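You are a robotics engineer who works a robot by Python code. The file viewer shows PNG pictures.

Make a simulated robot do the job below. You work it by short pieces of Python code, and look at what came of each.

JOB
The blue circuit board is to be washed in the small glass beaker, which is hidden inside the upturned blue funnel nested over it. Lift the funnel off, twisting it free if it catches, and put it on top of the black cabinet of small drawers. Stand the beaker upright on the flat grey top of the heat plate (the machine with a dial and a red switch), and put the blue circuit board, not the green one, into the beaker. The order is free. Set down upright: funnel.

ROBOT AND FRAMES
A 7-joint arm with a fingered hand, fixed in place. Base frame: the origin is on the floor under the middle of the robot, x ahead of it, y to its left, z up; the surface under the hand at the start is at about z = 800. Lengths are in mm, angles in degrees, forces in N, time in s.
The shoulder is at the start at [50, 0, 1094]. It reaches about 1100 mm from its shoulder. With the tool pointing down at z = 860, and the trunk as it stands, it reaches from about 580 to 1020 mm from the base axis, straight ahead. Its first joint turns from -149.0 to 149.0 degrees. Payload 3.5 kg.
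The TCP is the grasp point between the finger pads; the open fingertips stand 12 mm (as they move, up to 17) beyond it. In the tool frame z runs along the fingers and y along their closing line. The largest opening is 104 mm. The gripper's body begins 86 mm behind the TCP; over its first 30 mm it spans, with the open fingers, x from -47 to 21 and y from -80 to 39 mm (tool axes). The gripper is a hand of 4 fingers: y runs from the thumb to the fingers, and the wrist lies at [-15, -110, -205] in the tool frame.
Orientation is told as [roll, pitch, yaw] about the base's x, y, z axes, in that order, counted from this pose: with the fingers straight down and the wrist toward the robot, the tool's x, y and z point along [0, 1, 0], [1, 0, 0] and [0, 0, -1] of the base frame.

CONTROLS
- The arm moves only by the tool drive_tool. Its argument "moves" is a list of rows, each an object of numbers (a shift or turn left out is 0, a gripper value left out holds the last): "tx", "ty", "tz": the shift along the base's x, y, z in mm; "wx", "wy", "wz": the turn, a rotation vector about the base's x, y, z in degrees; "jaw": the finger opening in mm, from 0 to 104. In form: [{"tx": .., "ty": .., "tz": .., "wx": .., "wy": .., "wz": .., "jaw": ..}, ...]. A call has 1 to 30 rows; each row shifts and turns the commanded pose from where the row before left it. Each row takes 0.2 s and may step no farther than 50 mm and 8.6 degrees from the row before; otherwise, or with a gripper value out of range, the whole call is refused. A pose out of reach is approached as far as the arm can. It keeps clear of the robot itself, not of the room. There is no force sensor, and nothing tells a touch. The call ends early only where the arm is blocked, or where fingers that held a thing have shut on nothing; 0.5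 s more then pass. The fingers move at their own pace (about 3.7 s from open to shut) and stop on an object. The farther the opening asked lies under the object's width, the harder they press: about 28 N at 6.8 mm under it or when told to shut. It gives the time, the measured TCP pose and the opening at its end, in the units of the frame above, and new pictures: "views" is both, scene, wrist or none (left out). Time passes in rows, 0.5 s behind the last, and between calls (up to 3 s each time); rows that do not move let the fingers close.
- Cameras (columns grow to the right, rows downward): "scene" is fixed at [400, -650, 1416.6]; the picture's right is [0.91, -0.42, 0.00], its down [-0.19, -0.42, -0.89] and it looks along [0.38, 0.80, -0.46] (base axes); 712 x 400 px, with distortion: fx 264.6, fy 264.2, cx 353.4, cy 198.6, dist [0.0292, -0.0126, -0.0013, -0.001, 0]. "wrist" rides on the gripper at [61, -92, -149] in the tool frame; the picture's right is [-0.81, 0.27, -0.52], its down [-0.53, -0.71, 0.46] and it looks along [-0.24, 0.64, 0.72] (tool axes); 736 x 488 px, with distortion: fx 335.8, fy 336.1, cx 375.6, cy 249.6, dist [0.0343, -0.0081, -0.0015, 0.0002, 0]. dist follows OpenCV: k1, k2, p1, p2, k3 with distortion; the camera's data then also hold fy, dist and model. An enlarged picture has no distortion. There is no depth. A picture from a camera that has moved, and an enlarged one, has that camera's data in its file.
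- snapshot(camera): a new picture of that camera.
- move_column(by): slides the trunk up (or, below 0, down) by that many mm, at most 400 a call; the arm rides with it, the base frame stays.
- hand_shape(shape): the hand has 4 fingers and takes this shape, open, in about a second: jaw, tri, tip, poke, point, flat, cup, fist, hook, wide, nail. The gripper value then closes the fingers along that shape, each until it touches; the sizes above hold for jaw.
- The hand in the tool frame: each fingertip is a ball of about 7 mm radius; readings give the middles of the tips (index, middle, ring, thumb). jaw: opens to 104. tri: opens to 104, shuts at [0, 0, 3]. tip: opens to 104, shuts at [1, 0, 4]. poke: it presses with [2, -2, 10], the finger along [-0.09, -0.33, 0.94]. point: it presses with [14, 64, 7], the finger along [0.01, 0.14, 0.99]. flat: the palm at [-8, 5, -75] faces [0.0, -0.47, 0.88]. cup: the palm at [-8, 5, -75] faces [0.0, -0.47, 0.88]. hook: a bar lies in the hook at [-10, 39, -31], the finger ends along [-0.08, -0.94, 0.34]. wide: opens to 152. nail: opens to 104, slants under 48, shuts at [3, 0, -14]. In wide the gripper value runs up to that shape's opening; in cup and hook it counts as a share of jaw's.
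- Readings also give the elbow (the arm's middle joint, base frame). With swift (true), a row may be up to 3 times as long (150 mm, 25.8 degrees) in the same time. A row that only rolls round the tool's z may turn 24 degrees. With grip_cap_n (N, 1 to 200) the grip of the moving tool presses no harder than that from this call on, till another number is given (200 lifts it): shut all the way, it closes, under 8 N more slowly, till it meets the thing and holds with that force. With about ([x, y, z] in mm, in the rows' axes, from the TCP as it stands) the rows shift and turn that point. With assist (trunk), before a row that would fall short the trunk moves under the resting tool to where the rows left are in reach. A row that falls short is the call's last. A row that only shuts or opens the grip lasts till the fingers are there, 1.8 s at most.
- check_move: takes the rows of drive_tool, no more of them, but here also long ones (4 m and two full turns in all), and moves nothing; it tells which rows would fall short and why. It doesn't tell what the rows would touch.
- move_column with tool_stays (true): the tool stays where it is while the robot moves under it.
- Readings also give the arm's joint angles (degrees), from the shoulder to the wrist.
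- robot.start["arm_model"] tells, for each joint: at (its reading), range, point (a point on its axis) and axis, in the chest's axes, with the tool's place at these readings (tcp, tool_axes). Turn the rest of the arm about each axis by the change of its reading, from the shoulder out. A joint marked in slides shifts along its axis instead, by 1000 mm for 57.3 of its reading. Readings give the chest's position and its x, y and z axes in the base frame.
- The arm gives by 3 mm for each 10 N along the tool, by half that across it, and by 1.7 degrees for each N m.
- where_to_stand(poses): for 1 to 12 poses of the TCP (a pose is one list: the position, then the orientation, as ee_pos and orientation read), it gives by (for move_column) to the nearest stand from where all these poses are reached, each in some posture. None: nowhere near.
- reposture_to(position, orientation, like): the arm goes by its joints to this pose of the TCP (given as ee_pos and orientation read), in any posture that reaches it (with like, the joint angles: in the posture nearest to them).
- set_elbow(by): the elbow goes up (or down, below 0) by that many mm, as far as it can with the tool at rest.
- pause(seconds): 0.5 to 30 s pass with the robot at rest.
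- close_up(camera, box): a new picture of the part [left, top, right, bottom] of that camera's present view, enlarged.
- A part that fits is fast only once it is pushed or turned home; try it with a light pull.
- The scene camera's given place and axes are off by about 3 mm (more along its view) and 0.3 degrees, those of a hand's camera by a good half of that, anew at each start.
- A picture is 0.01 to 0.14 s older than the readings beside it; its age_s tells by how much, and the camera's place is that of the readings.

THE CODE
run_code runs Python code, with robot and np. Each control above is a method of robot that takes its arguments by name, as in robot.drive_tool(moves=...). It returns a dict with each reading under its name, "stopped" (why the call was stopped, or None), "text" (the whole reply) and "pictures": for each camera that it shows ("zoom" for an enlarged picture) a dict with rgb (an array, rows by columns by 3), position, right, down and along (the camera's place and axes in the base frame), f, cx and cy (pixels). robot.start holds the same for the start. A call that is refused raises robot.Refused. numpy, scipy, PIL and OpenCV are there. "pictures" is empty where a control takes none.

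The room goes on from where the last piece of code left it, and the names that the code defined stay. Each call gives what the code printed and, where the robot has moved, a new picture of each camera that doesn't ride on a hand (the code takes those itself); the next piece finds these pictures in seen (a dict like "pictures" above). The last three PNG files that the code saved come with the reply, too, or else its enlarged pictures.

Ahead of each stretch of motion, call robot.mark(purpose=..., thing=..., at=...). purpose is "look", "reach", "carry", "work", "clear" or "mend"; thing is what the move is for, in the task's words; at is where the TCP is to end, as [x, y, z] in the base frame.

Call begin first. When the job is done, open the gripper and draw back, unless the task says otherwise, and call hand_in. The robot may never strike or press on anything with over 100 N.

Request:
begin()

```text
The code runs in /workdir/runs/start0.
clock: 0.0
ee_pos: [775.2, 117.2, 1339.6]
orientation: [0.1, 0.0, 0.0]
width: 103.7
shape: jaw
fingertips: [[6.5, 57.8, 3.6], [-11.5, 59.7, 3.5], [-28.2, 58.9, 0.4], [-0.3, -58.9, 1.8]]
joint angles: [-9.4, 125.9, 10.6, 10.6, -5.6, -89.3, 7.6]
elbow: [584.0, 87.0, 1486.7]
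trunk travel left (down, up): [-579.0, 131.0]
chest position: [-0.4, 0.2, 1093.7]
chest axes: [[1.0, -0.0002, 0.0002], [0.0002, 1.0, -0.0006], [-0.0002, 0.0006, 1.0]]
at 0 s; pictures: scene
```

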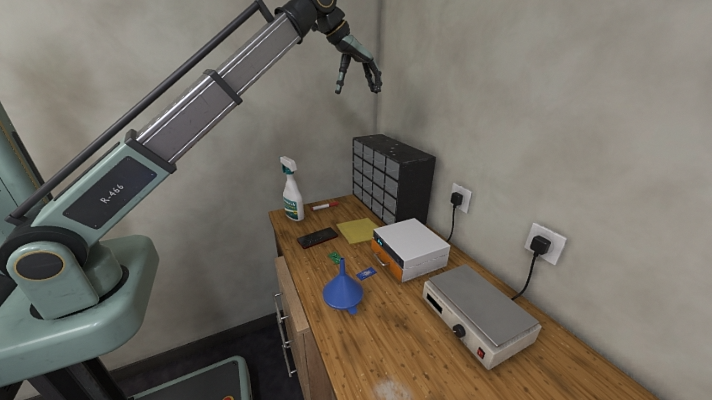

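```python
from PIL import Image
import json
print({k:v for k,v in robot.start.items() if k not in('pictures',)})
def save(p,name):
    Image.fromarray(np.asarray(p['rgb']).astype(np.uint8)).save(name)
def meta(p): return {k:v for k,v in p.items() if k!='rgb'}
w0=robot.snapshot(camera='wrist')['pictures']['wrist']; save(w0,'w0.png'); print(meta(w0))
s0=robot.snapshot(camera='scene')['pictures']['scene']; print(meta(s0))
z1=robot.close_up(camera='scene',box=[300,240,410,325])['pictures']['zoom']; save(z1,'z1.png'); print(meta(z1),z1['rgb'].shape)
z2=robot.close_up(camera='scene',box=[260,120,560,380])['pictures']['zoom']; save(z2,'z2.png'); print(meta(z2),z2['rgb'].shape)
```

```text
{'stopped': None, 'text': 'clock: 0.0\nee_pos: [775.2, 117.2, 1339.6]\norientation: [0.1, 0.0, 0.0]\nwidth: 103.7\nshape: jaw\nfingertips: [[6.5, 57.8, 3.6], [-11.5, 59.7, 3.5], [-28.2, 58.9, 0.4], [-0.3, -58.9, 1.8]]\njoint angles: [-9.4, 125.9, 10.6, 10.6, -5.6, -89.3, 7.6]\nelbow: [584.0, 87.0, 1486.7]\ntrunk travel left (down, up): [-579.0, 131.0]\nchest position: [-0.4, 0.2, 1093.7]\nchest axes: [[1.0, -0.0002, 0.0002], [0.0002, 1.0, -0.0006], [-0.0002, 0.0006, 1.0]]', 'clock': 0.0, 'ee_pos': [775.2, 117.2, 1339.6], 'orientation': [0.1, 0.0, 0.0], 'width': 103.7, 'shape': 'jaw', 'fingertips': [[6.5, 57.8, 3.6], [-11.5, 59.7, 3.5], [-28.2, 58.9, 0.4], [-0.3, -58.9, 1.8]], 'joint angles': [-9.4, 125.9, 10.6, 10.6, -5.6, -89.3, 7.6], 'elbow': [584.0, 87.0, 1486.7], 'trunk travel left (down, up)': [-579.0, 131.0], 'chest position': [-0.4, 0.2, 1093.7], 'chest axes': [[1.0, -0.0002, 0.0002], [0.0002, 1.0, -0.0006], [-0.0002, 0.0006, 1.0]], 'arm_model': {'at': [-9.38, 125.93, 10.57, 10.58, -5.64, -89.29, 7.59], 'range': [[-147.0, 147.0], [38.0, 138.0], [0.0, 14.0], [0.0, 14.0], [-164.0, 164.0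], [-115.0, 115.0], [-172.0, 172.0]], 'point': [[50.2, -0.5, -129.4], [50.2, -0.6, 0.6], [421.5, 60.5, 273.2], [584.9, 87.5, 393.2], [584.9, 87.5, 393.2], [664.8, 100.6, 451.8], [704.0, 100.7, 399.9]], 'axis': [[-0.0002, 0.0006, -1.0], [0.163, -0.9866, -0.0006], [0.7991, 0.1316, 0.5867], [0.7991, 0.1316, 0.5867], [0.7991, 0.1316, 0.5867], [0.1054, -0.9913, 0.0789], [0.6017, 0.0004, -0.7987]], 'slides': [False, False, True, True, False, False, False], 'tcp': [775.3, 115.7, 246.6], 'tool_axes': [[0.0002, 1.0, 0.0006], [1.0, -0.0002, -0.0001], [-0.0001, 0.0006, -1.0]]}}
{'position': array([ 683.2,  178.6, 1490.1]), 'right': array([ 0.2749, -0.8109,  0.5165]), 'down': array([-0.7127, -0.5325, -0.4566]), 'along': array([ 0.6453, -0.2427, -0.7243]), 'f': 335.8, 'cx': 375.6, 'cy': 249.6, 'fy': 336.1, 'dist': array([ 0.0343, -0.0081, -0.0015,  0.0002,  0.    ]), 'model': 'radial', 'age_s': 0.132}
{'position': array([ 400. , -650. , 1416.6]), 'right': array([ 0.9061, -0.423 ,  0.    ]), 'down': array([-0.1949, -0.4176, -0.8875]), 'along': array([ 0.3754,  0.8042, -0.4609]), 'f': 264.6, 'cx': 353.4, 'cy': 198.6, 'fy': 264.2, 'dist': array([ 0.0292, -0.0126, -0.0013, -0.001 ,  0.    ]), 'model': 'radial', 'age_s': 0.128}
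{'position': array([ 400. , -650. , 1416.6]), 'right': array([ 0.9061, -0.423 ,  0.    ]), 'down': array([-0.1949, -0.4176, -0.8875]), 'along': array([ 0.3754,  0.8042, -0.4609]), 'f': 1243.1, 'cx': 348.3, 'cy': -194.5, 'age_s': 0.128} (398, 712, 3)
{'position': array([ 400. , -650. , 1416.6]), 'right': array([ 0.9061, -0.423 ,  0.    ]), 'down': array([-0.1949, -0.4176, -0.8875]), 'along': array([ 0.3754,  0.8042, -0.4609]), 'f': 407.0, 'cx': 270.2, 'cy': 120.5, 'age_s': 0.128} (398, 712, 3)
at 0 s; pictures: w0.png, z1.png, z2.png
```

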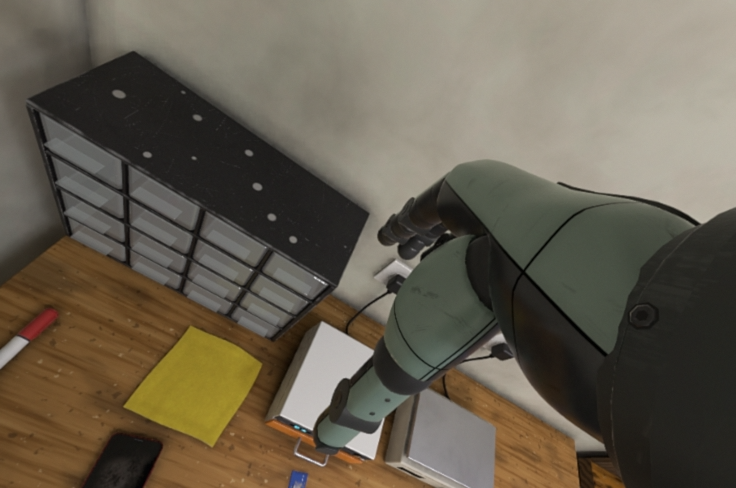

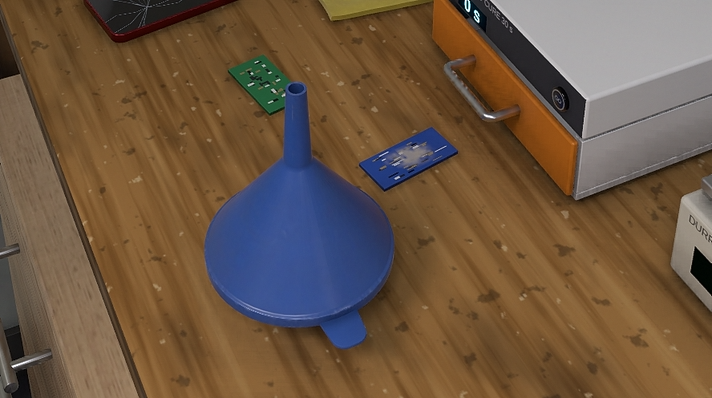

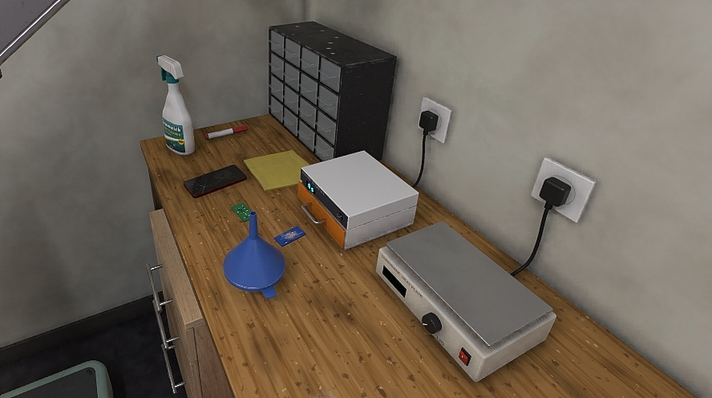

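```python
import cv2
def ray(p,u,v):
    f=p['f']; fy=p.get('fy',f)
    if 'dist' in p and p['dist'] is not None:
        K=np.array([[f,0,p['cx']],[0,fy,p['cy']],[0,0,1.]])
        x,y=cv2.undistortPoints(np.array([[[u,v]]],float),K,np.array(p['dist'],float))[0,0]
    else:
        x=(u-p['cx'])/f; y=(v-p['cy'])/fy
    d=np.array(p['along'])+x*np.array(p['right'])+y*np.array(p['down'])
    return np.array(p['position'],float),d/np.linalg.norm(d)
def onz(p,u,v,z):
    o,d=ray(p,u,v); return o+d*(z-o[2])/d[2]
def tri(*obs):
    A=np.zeros((3,3));b=np.zeros(3);rs=[ray(*o) for o in obs]
    for o,d in rs:
        M=np.eye(3)-np.outer(d,d);A+=M;b+=M@o
    X=np.linalg.solve(A,b)
    return X.round(1),[round(float(np.linalg.norm(np.cross(X-o,d))),1) for o,d in rs]
def proj(p,X):
    X=np.atleast_2d(np.array(X,float))-np.array(p['position'])
    c=np.stack([X@np.array(p['right']),X@np.array(p['down']),X@np.array(p['along'])],1)
    f=p['f']; fy=p.get('fy',f)
    K=np.array([[f,0,p['cx']],[0,fy,p['cy']],[0,0,1.]])
    return cv2.projectPoints(c,np.zeros(3),np.zeros(3),K,np.array(p.get('dist',np.zeros(5)),float))[0][:,0]
def zoom(cam,box,name):
    z=robot.close_up(camera=cam,box=[int(b) for b in box])['pictures']['zoom']; save(z,name); return z
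za=zoom('scene',[340,120,450,182],'za.png')
zb=zoom('scene',[410,255,560,375],'zb.png')
zc=zoom('wrist',[250,400,370,488],'zc.png')
```

```text
at 0 s; pictures: za.png, zb.png, zc.png
```

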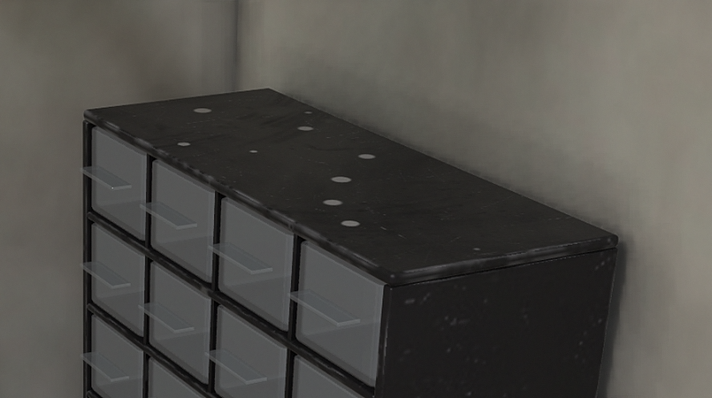

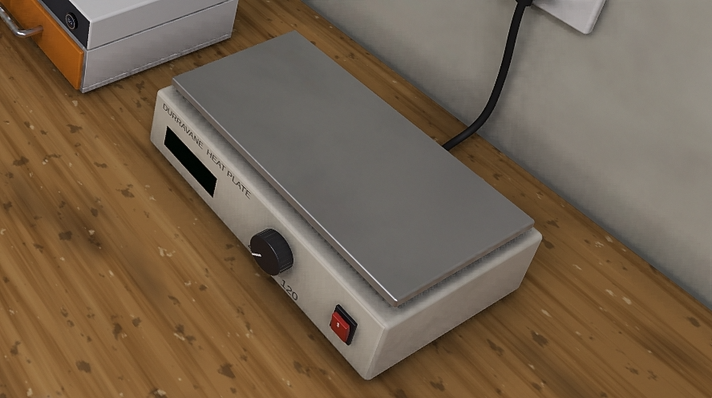

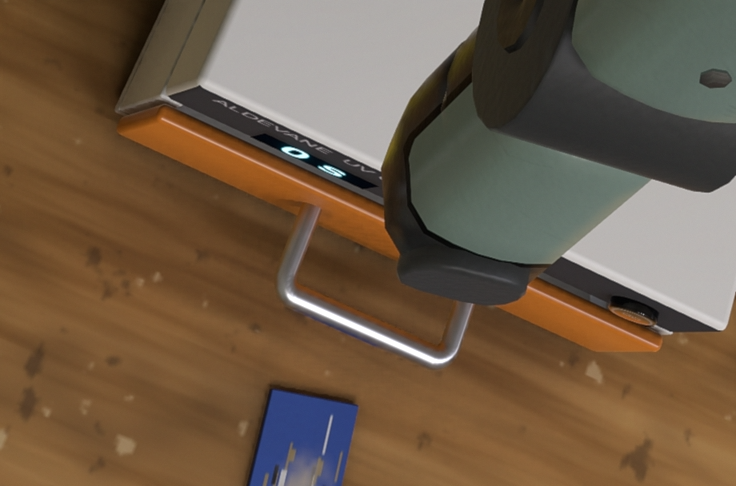

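```python
zd=zoom('wrist',[15,40,385,300],'zd.png')
ze=zoom('wrist',[370,380,520,488],'ze.png')
zf=zoom('scene',[315,250,375,320],'zf.png')
print(meta(zf))
print('board',tri((z1,432,127),(zc,271,389)),tri((z1,458,151),(zc,357,405)))
for uv in [(432,127),(458,151),(384,188),(359,163)]: print(onz(z1,*uv,801.6).round(1))
```

```text
{'position': array([ 400. , -650. , 1416.6]), 'right': array([ 0.9061, -0.423 ,  0.    ]), 'down': array([-0.1949, -0.4176, -0.8875]), 'along': array([ 0.3754,  0.8042, -0.4609]), 'f': 1509.9, 'cx': 403.8, 'cy': -293.4, 'age_s': 0.128}
board (array([748.7, -54.3, 800.2]), [3.9, 3.9]) (array([753.7, -83.6, 800.3]), [4.0, 4.0])
[743.8 -55.2 801.6]
[748.7 -84.3 801.6]
[686.1 -94.  801.6]
[680.9 -65.6 801.6]
at 0 s; pictures: zd.png, ze.png, zf.png
```

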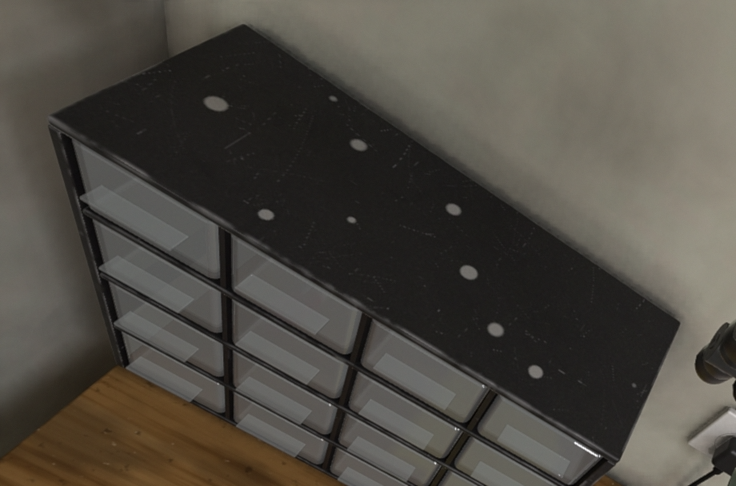

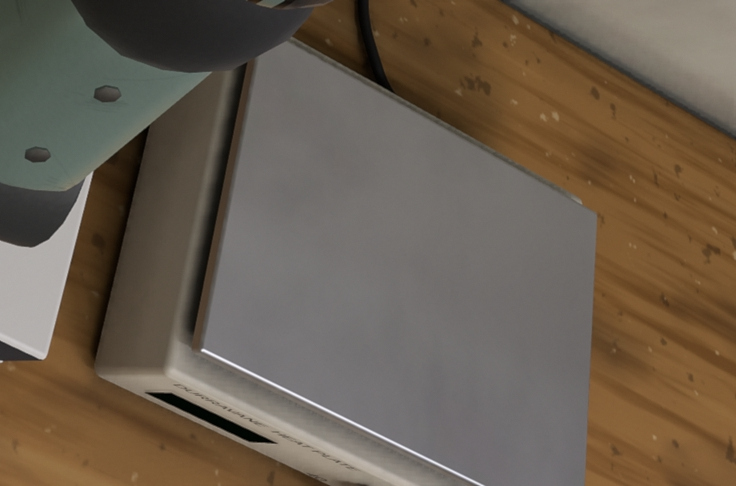

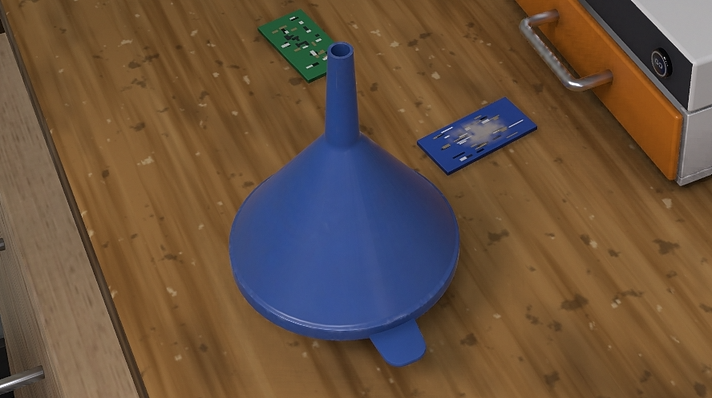

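```python
pairs=[((202,110.5),(216,103.5)),((183.5,144),(266,214.5)),((305,128.5),(358.5,145)),((367,156.5),(453.5,209.5)),((341,179.5),(468.5,272)),((332,202.5),(495.5,329.5)),((350.5,223.5),(535.5,372)),((253.5,151.5),(351,219.5)),((84,110),(50,117)),((270,88),(245,24)),((617,236),(680,323)),((395,273),(617,459))]
for a,b in pairs: print(tri((za,*a),(zd,*b)))
print('plate')
for a,b in [((173,79),(202,351)),((294,31),(268,25)),((535,220),(598,213))]: print(tri((zb,*a),(ze,*b)))
print('uv', tri((z1,585,99),(zc,725,327)))
for z in (800,810,820,830,840,850):
    L=onz(zf,229.5,252,z);R=onz(zf,460,238,z);N=onz(zf,340,340,z)
    print(z,L.round(1),R.round(1),N.round(1),((L+R)/2).round(1),np.linalg.norm(L-R))
for z in (900,920,940,960,980): print(onz(zf,340.5,49,z).round(1),onz(zf,342,140,z).round(1))
```

```text
(array([1005.4,  439.5, 1099.6]), [5.5, 5.5])
(array([ 950.2,  364.5, 1099.5]), [5.1, 5.1])
(array([1046.4,  363.4, 1100.4]), [5.2, 5.2])
(array([1045.9,  284.4, 1100.5]), [4.7, 4.7])
(array([1001.5,  246.7, 1100.4]), [4.7, 4.7])
(array([ 969.7,  207.1, 1100.5]), [4.7, 4.7])
(array([ 956.9,  167. , 1100.4]), [4.3, 4.3])
(array([ 984.1,  328.1, 1099.8]), [4.9, 4.9])
(array([ 929.2,  479.7, 1098.1]), [5.7, 5.7])
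(array([1085.4,  478.4, 1099.6]), [5.3, 5.3])
(array([1085.3,   83. , 1100.3]), [3.9, 3.9])
(array([ 931.2,   84.1, 1099.5]), [3.0, 3.0])
plate
(array([ 831.1, -236.1,  876. ]), [3.5, 3.5])
(array([ 969.5, -235.5,  877.8]), [5.2, 5.2])
(array([ 970.6, -453.5,  877.8]), [2.7, 2.7])
uv (array([ 800.8, -157.4,  888.3]), [4.6, 4.6])
800 [558.1 -96.  800. ] [ 671.5 -138.5  800. ] [ 589.  -171.3  800. ] [ 614.8 -117.2  800. ] 121.12954310670374
810 [ 555.6 -104.9  810. ] [ 667.1 -146.8  810. ] [ 585.9 -179.   810. ] [ 611.3 -125.9  810. ] 119.16506786981276
820 [ 553.  -113.9  820. ] [ 662.7 -155.1  820. ] [ 582.8 -186.8  820. ] [ 607.9 -134.5  820. ] 117.20059263292154
830 [ 550.4 -122.9  830. ] [ 658.3 -163.4  830. ] [ 579.8 -194.6  830. ] [ 604.4 -143.1  830. ] 115.23611739603054
840 [ 547.9 -131.9  840. ] [ 653.9 -171.7  840. ] [ 576.7 -202.3  840. ] [ 600.9 -151.8  840. ] 113.27164215913946
850 [ 545.3 -140.9  850. ] [ 649.5 -180.   850. ] [ 573.6 -210.1  850. ] [ 597.4 -160.4  850. ] 111.30716692224841
[628.8 -82.6 900. ] [ 603.8 -143.5  900. ]
[ 619.9 -104.6  920. ] [ 595.9 -163.1  920. ]
[ 611.  -126.6  940. ] [ 588.  -182.7  940. ]
[ 602.2 -148.5  960. ] [ 580.2 -202.3  960. ]
[ 593.3 -170.5  980. ] [ 572.3 -221.9  980. ]
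at 0 s; pictures: none, as the robot has not moved
```

```python
from scipy.spatial.transform import Rotation as Rot, Slerp
from scipy.interpolate import PchipInterpolator
R0=np.array([[0,1,0],[1,0,0],[0,0,-1.]]).T
def Rof(o): return Rot.from_euler('xyz',o,degrees=True).as_matrix()@R0
def Oof(R): return Rot.from_matrix(R@R0.T).as_euler('xyz',degrees=True)
cmd={'p':np.array(robot.start['ee_pos'],float),'R':Rof(robot.start['orientation'])}
def plan(wps,v=40,w=7.0,jaw=None,jaw0=None,n=None,start=None,ease=True):
    st=start or cmd
    P=[np.array(st['p'],float)];Rs=[st['R']]
    for p,o in wps:
        P.append(np.array(p,float)); Rs.append(Rs[-1] if o is None else (np.array(o) if np.ndim(o)==2 else Rof(o)))
    c=[0]
    for i in range(1,len(P)):
        a=np.degrees(Rot.from_matrix(Rs[i]@Rs[i-1].T).magnitude())
        c.append(c[-1]+max(np.linalg.norm(P[i]-P[i-1])/v,a/w,1e-3))
    c=np.array(c); T=c[-1]
    N=n or int(np.ceil(T+(1.5 if ease else 0)))
    k=np.arange(N); sp=np.minimum(1,np.minimum((k+1)/2.5,(N-k)/2.5)) if ease else np.ones(N)
    s=np.clip(np.concatenate([[0],np.cumsum(sp)])/sp.sum()*T,0,T)
    pp=PchipInterpolator(c,np.array(P))(s); rr=Slerp(c,Rot.from_matrix(np.array(Rs)))(s)
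    rows=[]
    for i in range(N):
        d=pp[i+1]-pp[i]; r=(rr[i+1]*rr[i].inv()).as_rotvec(degrees=True)
        row=dict(tx=float(d[0]),ty=float(d[1]),tz=float(d[2]),wx=float(r[0]),wy=float(r[1]),wz=float(r[2]))
        if jaw is not None: row['jaw']=float(jaw if jaw0 is None else jaw0+(jaw-jaw0)*(i+1)/N)
        rows.append(row)
    return rows,{'p':P[-1],'R':Rs[-1]},pp,rr
log=[]
def brief(r):
    print({k:r.get(k) for k in('stopped','clock','ee_pos','orientation','width','fingertips','joint angles','chest position')})
def go(wps,views='none',cap=None,**kw):
    rows,end,_,_=plan(wps,**kw)
    assert len(rows)<=30,len(rows)
    a=dict(moves=rows)
    if views!='none': a['views']=views
    if cap: a['grip_cap_n']=cap
    r=robot.drive_tool(**a); cmd.update(end); log.append(r); brief(r)
    if r['stopped']: print(r['text'])
    return r
am=robot.start['arm_model']
def fk(q,chest=(-0.4,0.2,1093.7)):
    T=np.eye(4);pts=[]
    for i in range(7):
        d=q[i]-am['at'][i];ax=np.array(am['axis'][i]);p=np.array(am['point'][i]);M=np.eye(4)
        if am['slides'][i]: M[:3,3]=ax*d*1000/57.3
        else:
            M[:3,:3]=Rot.from_rotvec(ax*np.radians(d)).as_matrix();M[:3,3]=p-M[:3,:3]@p
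        T=T@M;pts.append(T[:3,:3]@p+T[:3,3]+chest)
    return T[:3,:3]@np.array(am['tcp'])+T[:3,3]+chest,T[:3,:3]@np.array(am['tool_axes']).T,np.array(pts)
for poses in ([[608,-135,915,0,0,-10]],[[1003,170,1220,0,0,5]],[[1003,170,1245,0,0,5]],[[1003,200,1220,0,0,5]],[[1003,180,1245,0,-8,5]]):
    print(poses,robot.where_to_stand(poses=poses)['text'])
rows,end,pp,rr=plan([([606,-138,1060],[0,0,0])])
print(len(rows),robot.check_move(moves=rows)['text'])
```

```text
[[608, -135, 915, 0, 0, -10]] by: 0.0
[[1003, 170, 1220, 0, 0, 5]] by: None
[[1003, 170, 1245, 0, 0, 5]] by: None
[[1003, 200, 1220, 0, 0, 5]] by: None
[[1003, 180, 1245, 0, -8, 5]] by: None
12 every row is in reach
fingertips at the last pose, as now bent (base frame): [[664.0, -132.0, 1057.0], [665.0, -149.0, 1056.0], [665.0, -166.0, 1060.0], [547.0, -138.0, 1058.0]]
at 0 s; pictures: scene
```

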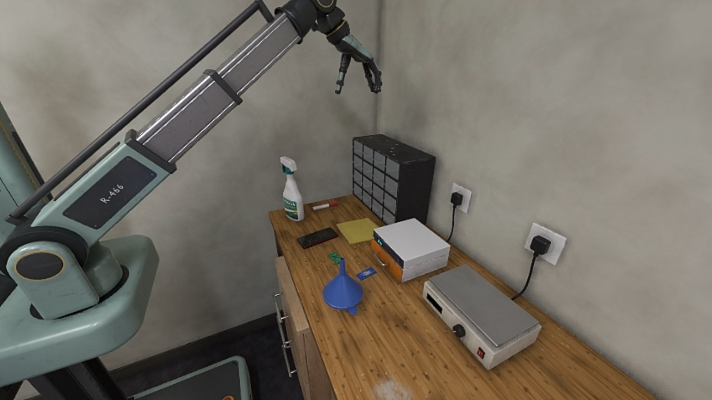

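```python
from scipy.optimize import least_squares
lo=np.array([r[0] for r in am['range']]);hi=np.array([r[1] for r in am['range']])
def ik(p,R,q0=None,chest=(-0.4,0.2,1093.7)):
    q0=np.array(am['at'] if q0 is None else q0,float)
    def ex(x): return np.array([x[0],x[1],x[2],x[2],x[3],x[4],x[5]])
    def f(x):
        P,RR,_=fk(ex(x),chest); return np.r_[P-p,3*Rot.from_matrix(RR@R.T).as_rotvec(degrees=True)]
    s=least_squares(f,q0[[0,1,2,4,5,6]])
    q=ex(s.x); return q.round(1),bool(np.all(q>=lo)&np.all(q<=hi)&(s.cost<1))
for o in ([0,0,5],[0,-8,5],[0,-15,5],[0,-20,5],[0,-25,5],[0,-30,5],[0,-45,5]):
    for p in ([1003,180,1245],):
        print(o,p,ik(p,Rof(o)),ik(p,Rof(o),chest=(0,0,1220)),robot.where_to_stand(poses=[p+o])['text'])
for p,o in (([1003,170,1220],[0,0,5]),([1003,170,1220],[0,-10,5])):
    rows,end,pp,rr=plan([(p,o)],n=1,ease=False)
    print(robot.check_move(moves=rows)['text'])
```

```text
[0, 0, 5] [1003, 180, 1245] (array([-10.5, 112.5,  15.2,  15.2,  -3.4, -75.7,   5.2]), False) (array([-10.5, 105. ,  14. ,  14. ,  -3.6, -68.1,   5.7]), True) by: None
[0, -8, 5] [1003, 180, 1245] (array([-10.7, 112.2,  14.3,  14.3,  -4.4, -67.4,   5.7]), False) (array([-10.7, 104.3,  13.1,  13.1,  -4.7, -59.5,   6.4]), True) by: None
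[0, -15, 5] [1003, 180, 1245] (array([-10.8, 111.6,  13.5,  13.5,  -5.3, -59.8,   6.2]), True) (array([-10.8, 103.5,  12.4,  12.4,  -5.9, -51.8,   7.2]), True) by: None
[0, -20, 5] [1003, 180, 1245] (array([-10.9, 111. ,  13. ,  13. ,  -6.1, -54.3,   6.8]), True) (array([-10.9, 102.7,  11.9,  11.9,  -6.9, -46.1,   8. ]), True) by: None
[0, -25, 5] [1003, 180, 1245] (array([-11. , 110.3,  12.5,  12.5,  -7.1, -48.7,   7.5]), True) (array([-11. , 101.8,  11.4,  11.4,  -8.3, -40.2,   9.1]), True) by: 100.0
[0, -30, 5] [1003, 180, 1245] (array([-11.1, 109.5,  12. ,  12. ,  -8.3, -42.9,   8.4]), True) (array([-11.1, 100.8,  11. ,  11. , -10. , -34.3,  10.7]), True) by: 100.0
[0, -45, 5] [1003, 180, 1245] (array([-11.3, 106.3,  10.8,  10.8, -14.9, -25. ,  14.4]), True) (array([-11.3,  97. ,  10.1,  10.1, -22.9, -16.2,  22.9]), True) by: 100.0
would fall short: row 1 (row 1: joint 3, 4 at its end (1 is at the shoulder); short by 68.0 mm and 2.0 degrees; no clear posture reaches the last pose from here; with assist the robot looks for a place from which the rows are in reach)
fingertips at the last pose, as now bent (base frame): [[1060.0, 180.0, 1218.0], [1063.0, 163.0, 1217.0], [1064.0, 147.0, 1221.0], [944.0, 164.0, 1219.0]]
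would fall short: row 1 (row 1: joint 3, 4 at its end (1 is at the shoulder); short by 9.0 mm and 0.0 degrees; the last pose is in reach with the trunk moved by 50.0 mm; with assist the robot looks for a place from which the rows are in reach)
fingertips at the last pose, as now bent (base frame): [[1060.0, 180.0, 1228.0], [1062.0, 163.0, 1227.0], [1063.0, 146.0, 1231.0], [945.0, 164.0, 1208.0]]
at 0 s; pictures: scene
```

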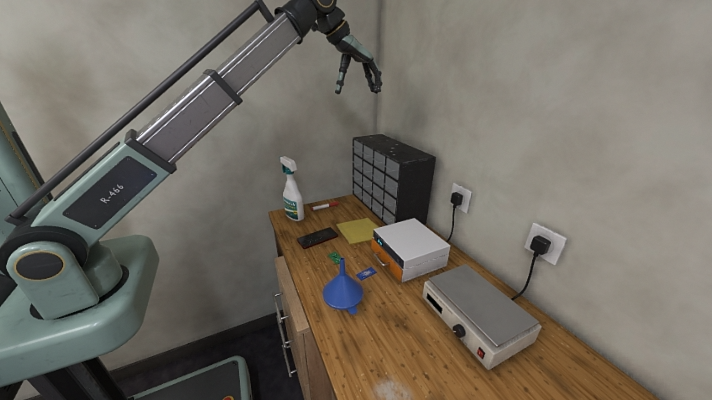

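```python
print('wall',onz(ze,500,0,800),onz(ze,736,140,800))
robot.mark(purpose='reach',thing='blue funnel',at=[608,-135,920])
r=robot.hand_shape(shape='tri'); brief(r)
r=go([([650,-70,1160],[0,-6,-9]),([600,-133,1045],[0,-8,-13])],jaw=56,v=45,views='both')
w1=r['pictures']['wrist']; save(w1,'w1.png')
```

```text
wall [1098.05892732 -450.2111663   800.        ] [1098.02587082 -650.95250585  800.        ]
{'stopped': None, 'clock': 0.9, 'ee_pos': [775.0, 117.7, 1339.6], 'orientation': [0.0, 0.0, 0.0], 'width': 102.3, 'fingertips': [[8.3, 57.1, 2.7], [-8.7, 58.9, 3.9], [-25.2, -6.7, -50.5], [-0.3, -58.9, 1.8]], 'joint angles': [-9.4, 125.9, 10.6, 10.6, -5.7, -89.3, 7.6], 'chest position': [-0.3, 0.2, 1093.7]}
{'stopped': None, 'clock': 3.9, 'ee_pos': [599.0, -135.8, 1043.0], 'orientation': [0.2, -7.9, -13.0], 'width': 55.3, 'fingertips': [[7.2, 35.9, 4.2], [-9.3, 34.8, 4.2], [-25.1, -6.5, -55.0], [-0.8, -36.0, 2.9]], 'joint angles': [16.1, 107.7, 1.4, 1.4, 2.5, -62.8, -3.3], 'chest position': [-0.7, -0.2, 1093.7]}
at 4 s; pictures: scene, w1.png
```

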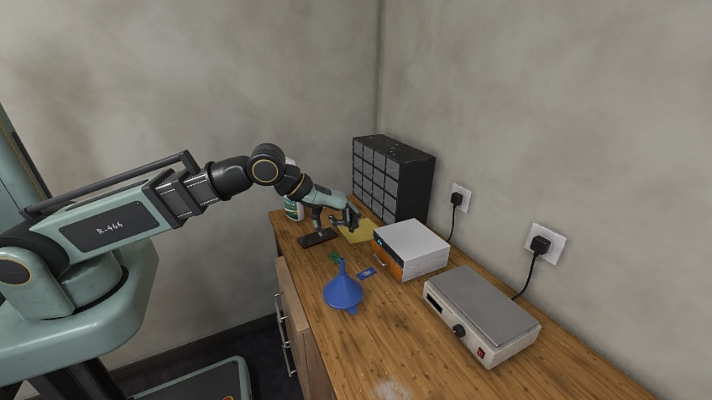

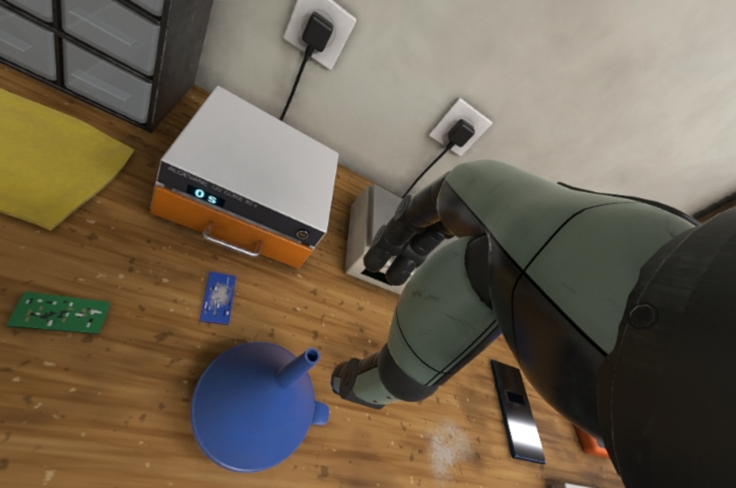

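```python
g1=zoom('wrist',[160,335,370,475],'g1.png')
g2=zoom('wrist',[157,258,280,339],'g2.png')
g3=zoom('wrist',[100,80,390,272],'g3.png')
print(meta(g1)); print(meta(w1))
```

```text
{'position': array([ 504.7,  -51.2, 1177.2]), 'right': array([ 0.0158, -0.8341,  0.5514]), 'down': array([-0.7463, -0.3768, -0.5487]), 'along': array([ 0.6654, -0.4028, -0.6285]), 'f': 1180.3, 'cx': 751.7, 'cy': -297.1, 'age_s': 0.129}
{'position': array([ 504.7,  -51.2, 1177.2]), 'right': array([ 0.0158, -0.8341,  0.5514]), 'down': array([-0.7463, -0.3768, -0.5487]), 'along': array([ 0.6654, -0.4028, -0.6285]), 'f': 335.8, 'cx': 375.6, 'cy': 249.6, 'fy': 336.1, 'dist': array([ 0.0343, -0.0081, -0.0015,  0.0002,  0.    ]), 'model': 'radial', 'age_s': 0.129}
at 4 s; pictures: g1.png, g2.png, g3.png
```

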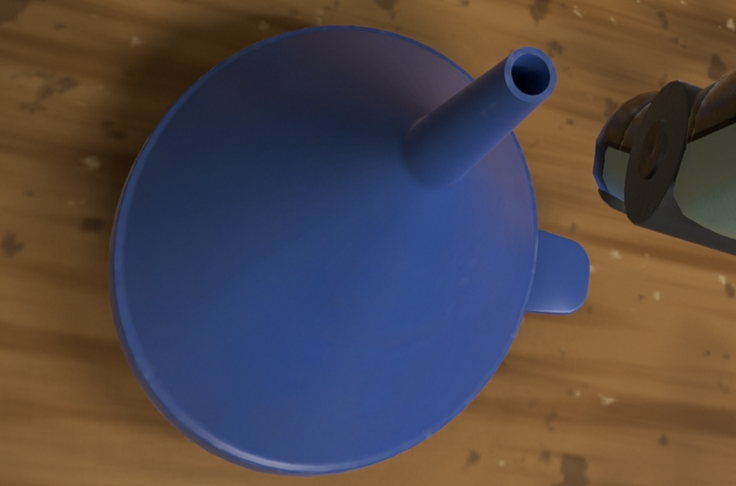

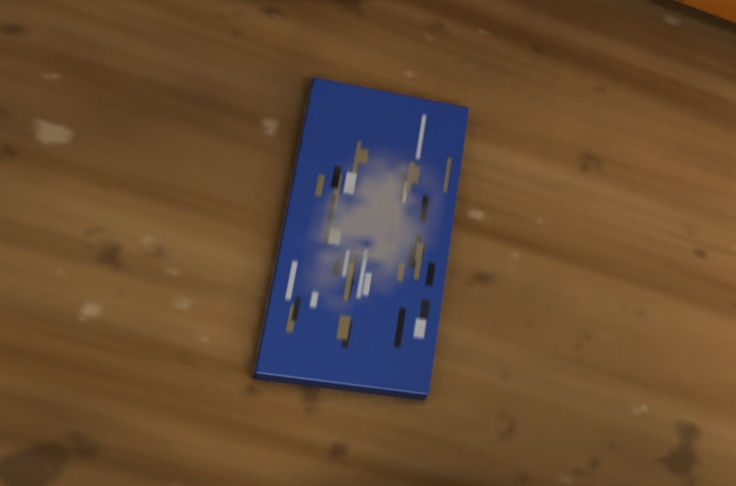

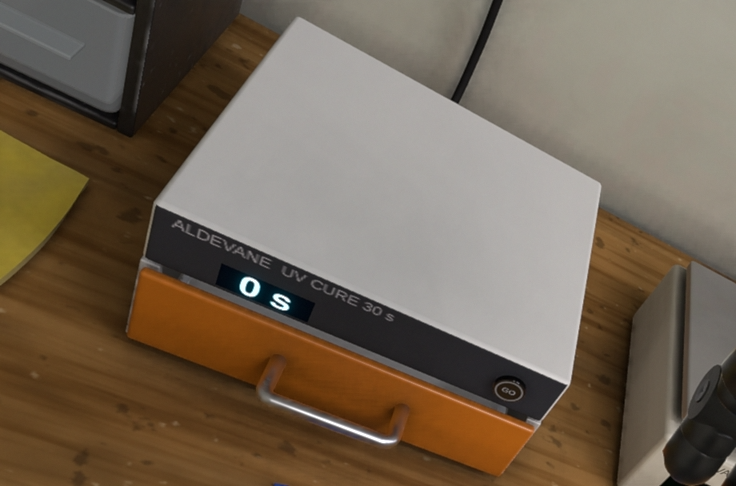

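```python
h1=zoom('scene',[350,214,475,284],'h1.png')
h2=zoom('scene',[285,180,385,246],'h2.png')
h3=zoom('wrist',[0,270,130,356],'h3.png')
```

```text
at 4 s; pictures: h1.png, h2.png, h3.png
```

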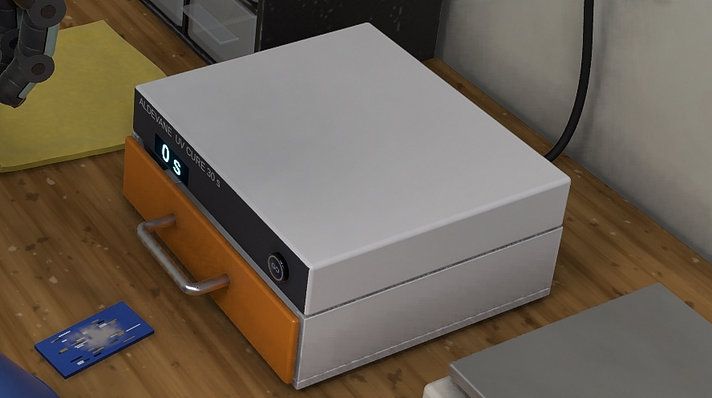

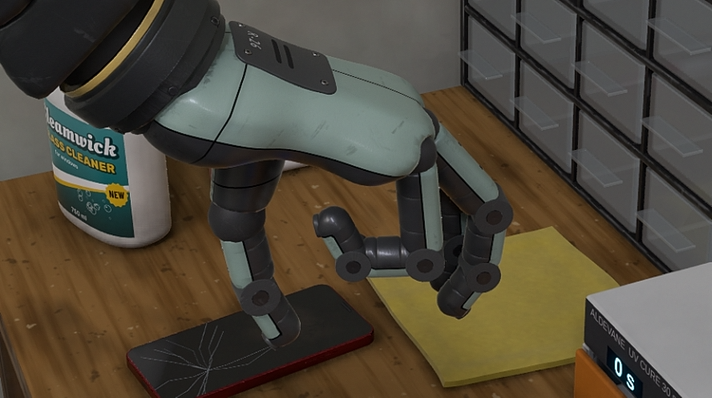

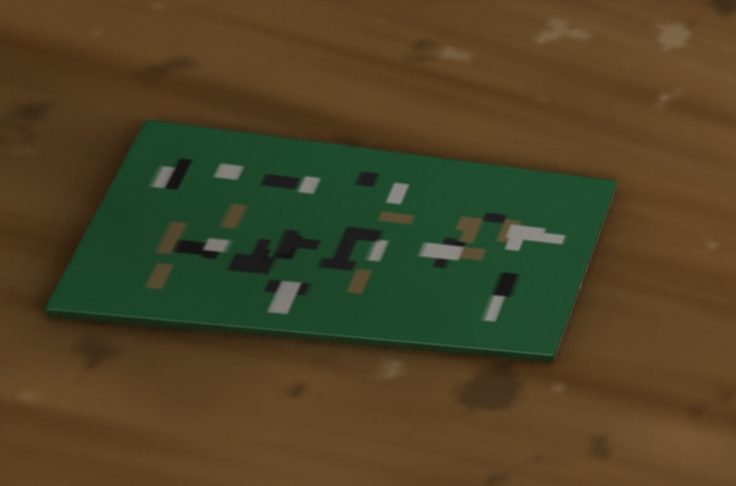

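```python
def axes(p):
    A=np.array([p['right'],p['down'],p['along']],float).T
    u,_,vt=np.linalg.svd(A); return u@vt
def isscene(p): return np.linalg.norm(np.array(p['position'])-s0['position'])<1
def pkey(p): return tuple(np.round(p['position'],1))
cal={'s':np.zeros(6),'w':np.zeros(6),'n':{}}
def corr(p,c=None):
    c=c or cal
    e=c['s'] if isscene(p) else c['w']+c['n'].get(pkey(p),0)
    A=axes(p); q=dict(p); q['position']=np.array(p['position'])+A@e[:3]
    B=A@Rot.from_rotvec(np.radians(e[3:])).as_matrix()
    q['right'],q['down'],q['along']=B.T; return q
obs={}
for i,(a,b) in enumerate(pairs[:8]): obs['spot%d'%i]=[(za,*a),(zd,*b)]
obs['bFL']=[(z1,432,127),(zc,271,389),(g2,313.5,78),(h1,122,301),(zf,505,97)]
obs['bFR']=[(z1,458,151),(zc,357,405),(g2,469,107.5),(h1,154,330.5),(zf,537.5,126)]
obs['bNR']=[(z1,384,188),(g2,428.5,394),(h1,65,375),(zf,447,171)]
obs['bNL']=[(z1,359,163),(g2,255.5,373),(h1,34,344),(zf,416.5,141)]
obs['stem']=[(zf,340.5,49),(g1,530.5,74),(z1,296,88)]
obs['go']=[(h1,275,267.5),(g3,509,391.5)]
obs['zero']=[(h1,166,153.5),(g3,249.5,287.5),(zc,294.5,153)]
obs['gA']=[(h3,147,120),(zf,301,9)]
obs['gB']=[(h3,47,310),(zf,258,28)]
obs['gC']=[(h3,553,355),(zf,307,78)]
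obs['uvFL']=[(h1,366,23),(g3,298,17)]
obs['uvFR']=[(h1,570,180),(g3,601,184)]
obs['pl1']=[(zb,294,31),(h1,658,283),(g3,692,262)]
obs['pl0']=[(zb,173,79),(ze,202,351),(h1,450,363)]
obs['pl2']=[(zb,535,220),(ze,598,213)]
def bundle(obs,verbose=True):
    names=list(obs); keys=sorted({pkey(o[0]) for n in names for o in obs[n] if not isscene(o[0])})
    X0=np.array([tri(*obs[n])[0] for n in names])
    rec=[]
    for i,n in enumerate(names):
        for p,u,v in obs[n]:
            o,d=ray(p,u,v);A=axes(p);dc=A.T@d
            rec.append((i,-1 if isscene(p) else keys.index(pkey(p)),o,A,dc[:2]/dc[2],min(p['f'],1500)))
    I=np.array([r[0] for r in rec]);Kk=np.array([r[1] for r in rec]);O=np.array([r[2] for r in rec]);AA=np.array([r[3] for r in rec]);U=np.array([r[4] for r in rec]);F=np.array([r[5] for r in rec])
    nk=len(keys)
    def f(x):
        s=x[:6];w=x[6:12];N=x[12:12+6*nk].reshape(-1,6);X=x[12+6*nk:].reshape(-1,3)
        E=np.vstack([N+w,s])[Kk]
        c=np.einsum('nji,nj->ni',AA,X[I]-O)-E[:,:3]
        c=Rot.from_rotvec(np.radians(E[:,3:])).inv().apply(c)
        res=(c[:,:2]/c[:,2:]-U)*F[:,None]/0.8
        return np.r_[res.ravel(),s/[3,3,5,.3,.3,.3],w/[1.7,1.7,2.5,.17,.17,.17],(N/[.3,.3,.3,.08,.08,.08]).ravel()]
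    sol=least_squares(f,np.r_[np.zeros(12+6*nk),X0.ravel()],loss='soft_l1',f_scale=2)
    x=sol.x;cal['s']=x[:6];cal['w']=x[6:12];cal['n']={k:x[12+6*i:18+6*i] for i,k in enumerate(keys)}
    X=x[12+6*nk:].reshape(-1,3);sd=np.sqrt(np.diag(np.linalg.inv(sol.jac.T@sol.jac)))[12+6*nk:].reshape(-1,3)
    res=f(x)[:2*len(rec)].reshape(-1,2)
    if verbose:
        print('scene',cal['s'].round(2),'wrist',cal['w'].round(2)); print([v.round(2) for v in cal['n'].values()])
        for i,n in enumerate(names): print(n,X[i].round(1),sd[i].round(1),np.abs(res[I==i]).max().round(1))
    return dict(zip(names,X))
PT=bundle(obs)
for n in ('bFL','bNR','stem'): print(n,tri(*obs[n]))
```

```text
scene [ 2.14  0.72 -3.98  0.02  0.33  0.06] wrist [-0.73  0.04 -1.3  -0.06 -0.   -0.06]
[array([-0.03, -0.03, -0.03, -0.01, -0.02,  0.05]), array([ 0.  ,  0.03,  0.01, -0.01,  0.02, -0.07])]
spot0 [1012.7  441.8 1096.3] [3.  2.8 3.4] 0.2
spot1 [ 956.1  365.4 1096.8] [2.6 2.4 3. ] 0.0
spot2 [1054.4  365.2 1096.7] [2.9 2.6 3.1] 0.2
spot3 [1053.6  285.1 1097. ] [2.7 2.4 2.9] 0.0
spot4 [1008.1  246.6 1097.3] [2.5 2.3 2.7] 0.1
spot5 [ 975.6  206.4 1097.7] [2.4 2.2 2.6] 0.3
spot6 [ 962.4  165.8 1097.8] [2.3 2.2 2.5] 0.2
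spot7 [ 990.7  329.  1096.7] [2.7 2.4 3. ] 0.1
bFL [750.8 -57.3 798.6] [2.3 2.2 2.4] 0.5
bFR [756.  -86.8 798.7] [2.3 2.3 2.4] 0.6
bNR [692.2 -97.4 800. ] [2.2 2.2 2.4] 0.5
bNL [687.3 -68.  799.2] [2.2 2.2 2.4] 0.5
stem [ 611.1 -141.9  949.9] [1.9 2.  2. ] 0.4
go [ 798.9 -137.4  869. ] [2.3 2.3 2.3] 0.2
zero [801.7 -15.  862.2] [2.3 2.2 2.3] 0.9
gA [671.5  70.5 798.6] [2.4 2.2 2.9] 0.5
gB [640.2  64.9 798.4] [2.3 2.2 2.9] 0.2
gC [649.8   5.7 801.2] [2.2 2.1 2.6] 0.2
uvFL [980.4  26.8 885.7] [2.7 2.5 2.6] 0.2
uvFR [ 982.7 -161.5  885.2] [2.5 2.5 2.4] 0.6
pl1 [ 973.2 -239.1  873.4] [2.5 2.6 2.4] 0.6
pl0 [ 833.3 -239.9  875.1] [2.3 2.4 2.3] 1.5
pl2 [ 973.5 -459.7  875.8] [2.8 2.8 2.5] 0.1
bFL (array([746.5, -55.5, 801.9]), [2.7, 5.6, 4.0, 3.0, 2.9])
bNR (array([685.6, -97.6, 806.3]), [1.5, 4.3, 1.4, 1.5])
stem (array([ 606.7, -140.9,  953.6]), [1.6, 3.4, 1.8])
at 4 s; pictures: none, as the robot has not moved
```

```python
def tips(r):
    return np.array(r['ee_pos'])+np.array(r['fingertips'])@Rof(r['orientation']).T
def draw(p,name,balls=(),curves=(),pts=(),rad=7):
    im=np.ascontiguousarray(np.asarray(p['rgb']).astype(np.uint8)).copy(); q=corr(p)
    for b in balls:
        uv=proj(q,b)[0]; rr=rad*q['f']/((np.array(b)-q['position'])@q['along'])
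        cv2.circle(im,tuple(int(round(a*16)) for a in uv),int(rr*16),(255,0,0),1,cv2.LINE_AA,4)
    for c in curves:
        cv2.polylines(im,[np.round(proj(q,c)*16).astype(np.int32)],True,(255,255,0),1,cv2.LINE_AA,4)
    for b in pts:
        uv=proj(q,b)[0]; cv2.drawMarker(im,tuple(int(round(a)) for a in uv),(0,255,0),cv2.MARKER_CROSS,9,1)
    Image.fromarray(im).save(name)
def circ(c,r,n=60):
    t=np.linspace(0,2*np.pi,n,endpoint=False); return np.array(c)+r*np.stack([np.cos(t),np.sin(t),0*t],1)
def fitc(P):
    P=np.array(P)[:,:2];A=np.c_[2*P,np.ones(len(P))];s=np.linalg.lstsq(A,(P**2).sum(1),rcond=None)[0]
    r=np.sqrt(s[2]+s[0]**2+s[1]**2);return s[:2].round(1),round(r,1),np.abs(np.linalg.norm(P-s[:2],axis=1)-r).max().round(1)
rimw=[(330,25),(250,46),(190,88),(140,153),(115,235),(116,300),(150,390),(230,455),(310,471),(420,441),(490,378),(526,305),(538,230),(525,160),(450,58),(400,35)]
rims=[(229.5,245),(240,207),(265,180),(420,174),(447,200),(460,238),(448,280),(410,313),(340,329),(280,315),(243,285)]
for z in (810,820,825,830,835,840):
    print(z,fitc([onz(corr(g1),*u,z) for u in rimw]),fitc([onz(corr(zf),*u,z) for u in rims]))
print('tab',tri((corr(zf),407,364),(corr(g1),588,281)))
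print('stem dia',52/g1['f']*((PT['stem']-g1['position'])@g1['along']))
r1=log[-1]
g4=zoom('wrist',[290,230,470,420],'g4.png')
draw(g4,'g4.png',balls=tips(r1)); draw(h2,'h2.png',balls=tips(r1))
c=PT['stem']
draw(zf,'zf.png',curves=[circ(c,5.5),circ([c[0],c[1],900],8),circ([c[0],c[1],828],58),circ([c[0],c[1],818],58)])
```

```text
810 (array([ 617.3, -148.1]), np.float64(61.1), np.float64(0.4)) (array([ 618.5, -124.6]), np.float64(59.6), np.float64(0.8))
820 (array([ 614.2, -145.4]), np.float64(59.4), np.float64(0.4)) (array([ 614.9, -133.3]), np.float64(58.6), np.float64(0.8))
825 (array([ 612.7, -144.1]), np.float64(58.6), np.float64(0.4)) (array([ 613.1, -137.7]), np.float64(58.1), np.float64(0.8))
830 (array([ 611.2, -142.8]), np.float64(57.8), np.float64(0.4)) (array([ 611.3, -142.1]), np.float64(57.6), np.float64(0.8))
835 (array([ 609.6, -141.4]), np.float64(56.9), np.float64(0.4)) (array([ 609.5, -146.4]), np.float64(57.2), np.float64(0.7))
840 (array([ 608.1, -140.1]), np.float64(56.1), np.float64(0.4)) (array([ 607.7, -150.8]), np.float64(56.7), np.float64(0.7))
tab (array([ 609.8, -220.6,  825. ]), [1.2, 1.2])
stem dia 11.021723668011225
at 4 s; pictures: g4.png, h2.png, zf.png
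```

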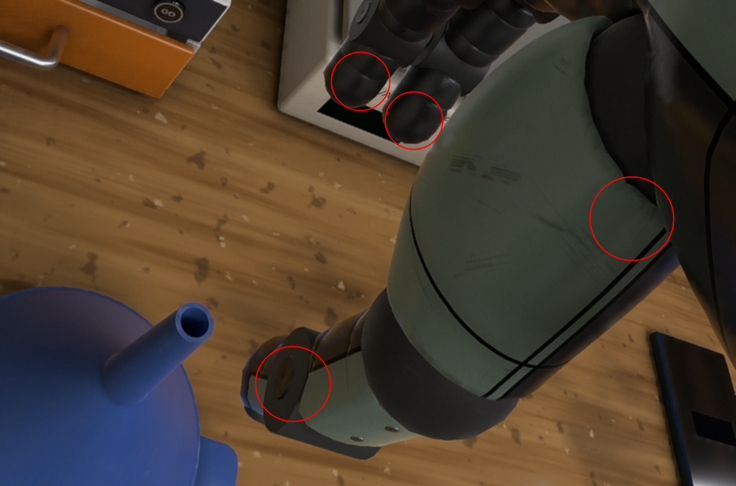

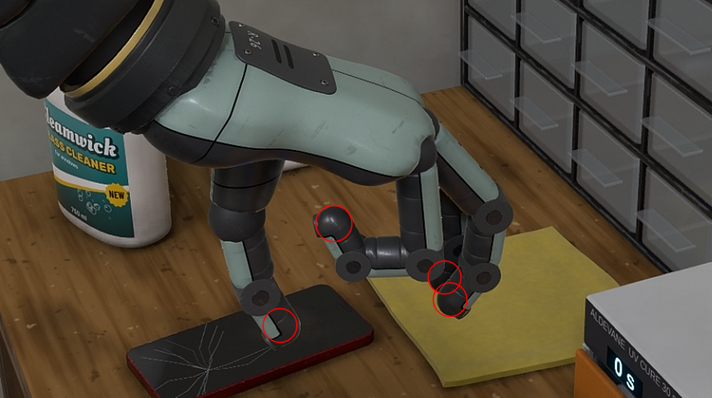

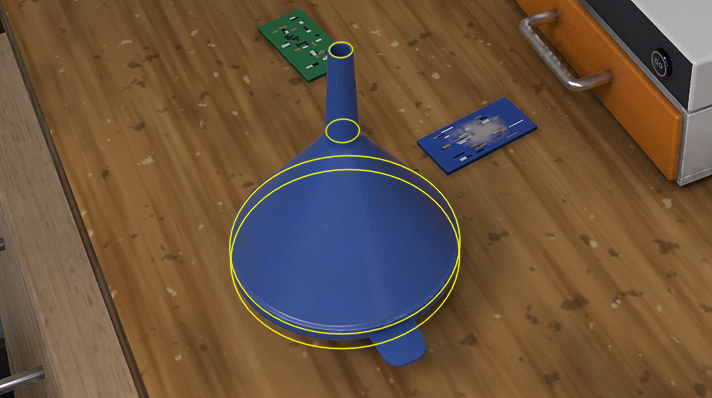

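```python
Rg=Rof([0,-8,-13]); off=np.array([-1,1.3,3.5])
pg=np.array([611.2,-142.0,916.5])-Rg@off
print(pg, ik(pg,Rg))
# measured pose differs a little from my book-keeping: start from the reading
cmd['p']=np.array(log[-1]['ee_pos'],float)
robot.mark(purpose='reach',thing='blue funnel',at=pg.round(1).tolist())
r=go([(pg+[0,0,55],[0,-8,-13]),(pg,None)],jaw=36,jaw0=56,v=22,views='both')
g5=zoom('wrist',[270,240,450,400],'g5.png'); draw(g5,'g5.png',balls=tips(r),pts=[PT['stem'],[611.2,-142,916.5]])
h5=zoom('scene',[300,230,390,320],'h5.png'); draw(h5,'h5.png',balls=tips(r),pts=[PT['stem'],[611.2,-142,916.5]])
print(tips(r))
```

```text
[ 609.69597586 -140.62646456  919.78501321] (array([ 16.3,  91.8,   1.1,   1.1,   3.2, -46.8,  -4.6]), True)
{'stopped': None, 'clock': 6.0, 'ee_pos': [610.6, -137.9, 922.9], 'orientation': [0.1, -7.8, -13.0], 'width': 36.5, 'fingertips': [[7.7, 24.7, 4.0], [-9.0, 25.2, 4.1], [-25.1, -6.5, -55.0], [0.6, -26.0, 2.7]], 'joint angles': [15.9, 92.1, 1.2, 1.2, 2.8, -47.3, -4.0], 'chest position': [-0.6, -0.2, 1093.7]}
[[ 636.70513118 -136.01714987  922.302504  ]
 [ 633.44824909 -152.40431276  922.24240984]
 [ 591.39009423 -159.32375575  976.46549458]
 [ 585.9937009  -131.59857037  916.69741753]]
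at 6 s; pictures: scene, g5.png, h5.png
```

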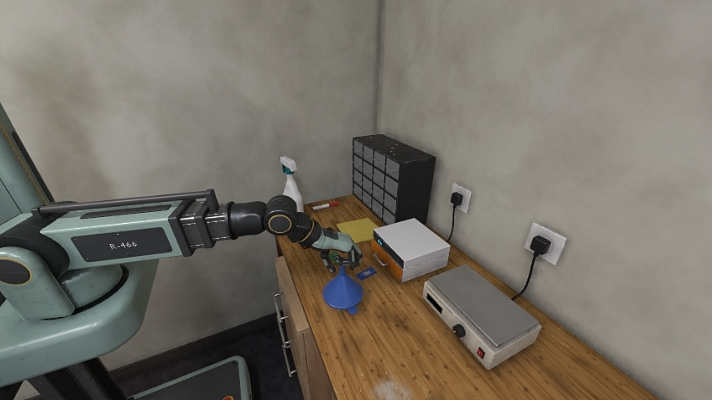

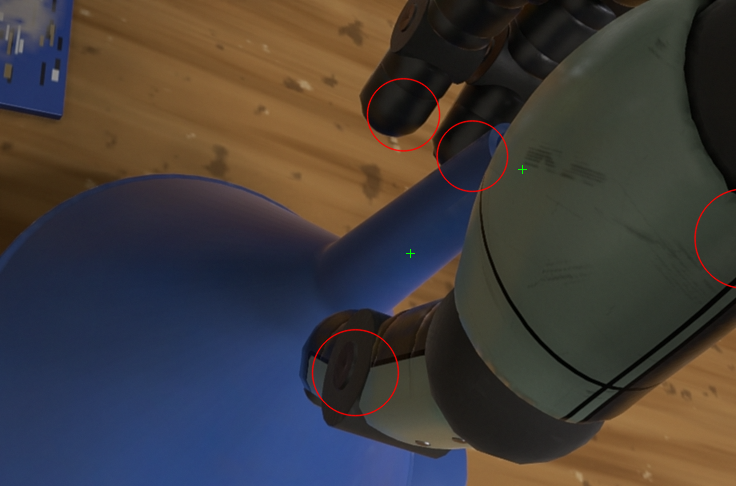

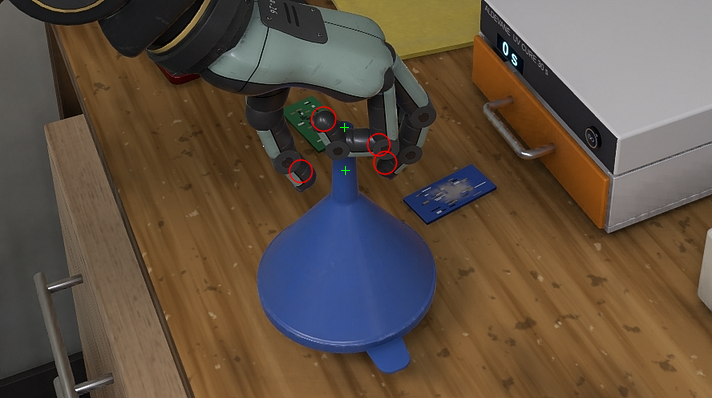

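```python
rs=robot.snapshot(camera='wrist'); print(rs['text']); w2=rs['pictures']['wrist']; print(meta(w2)); print(meta(r['pictures']['wrist']))
g6=zoom('wrist',[190,230,470,480],'g6.png')
g7=zoom('wrist',[200,190,340,283],'g7.png')
h6=zoom('scene',[300,230,390,297],'h6.png')
```

```text
taken
{'position': array([ 517.9,  -52.5, 1057.6]), 'right': array([ 0.0124, -0.8354,  0.5495]), 'down': array([-0.7472, -0.3729, -0.5501]), 'along': array([ 0.6645, -0.4038, -0.6289]), 'f': 335.8, 'cx': 375.6, 'cy': 249.6, 'fy': 336.1, 'dist': array([ 0.0343, -0.0081, -0.0015,  0.0002,  0.    ]), 'model': 'radial', 'age_s': 0.137}
{'position': array([ 517.9,  -52.5, 1057.6]), 'right': array([ 0.0124, -0.8354,  0.5495]), 'down': array([-0.7472, -0.3729, -0.5501]), 'along': array([ 0.6645, -0.4038, -0.6289]), 'f': 335.8, 'cx': 375.6, 'cy': 249.6, 'fy': 336.1, 'dist': array([ 0.0343, -0.0081, -0.0015,  0.0002,  0.    ]), 'model': 'radial', 'age_s': 0.137}
at 6 s; pictures: g6.png, g7.png, h6.png
```

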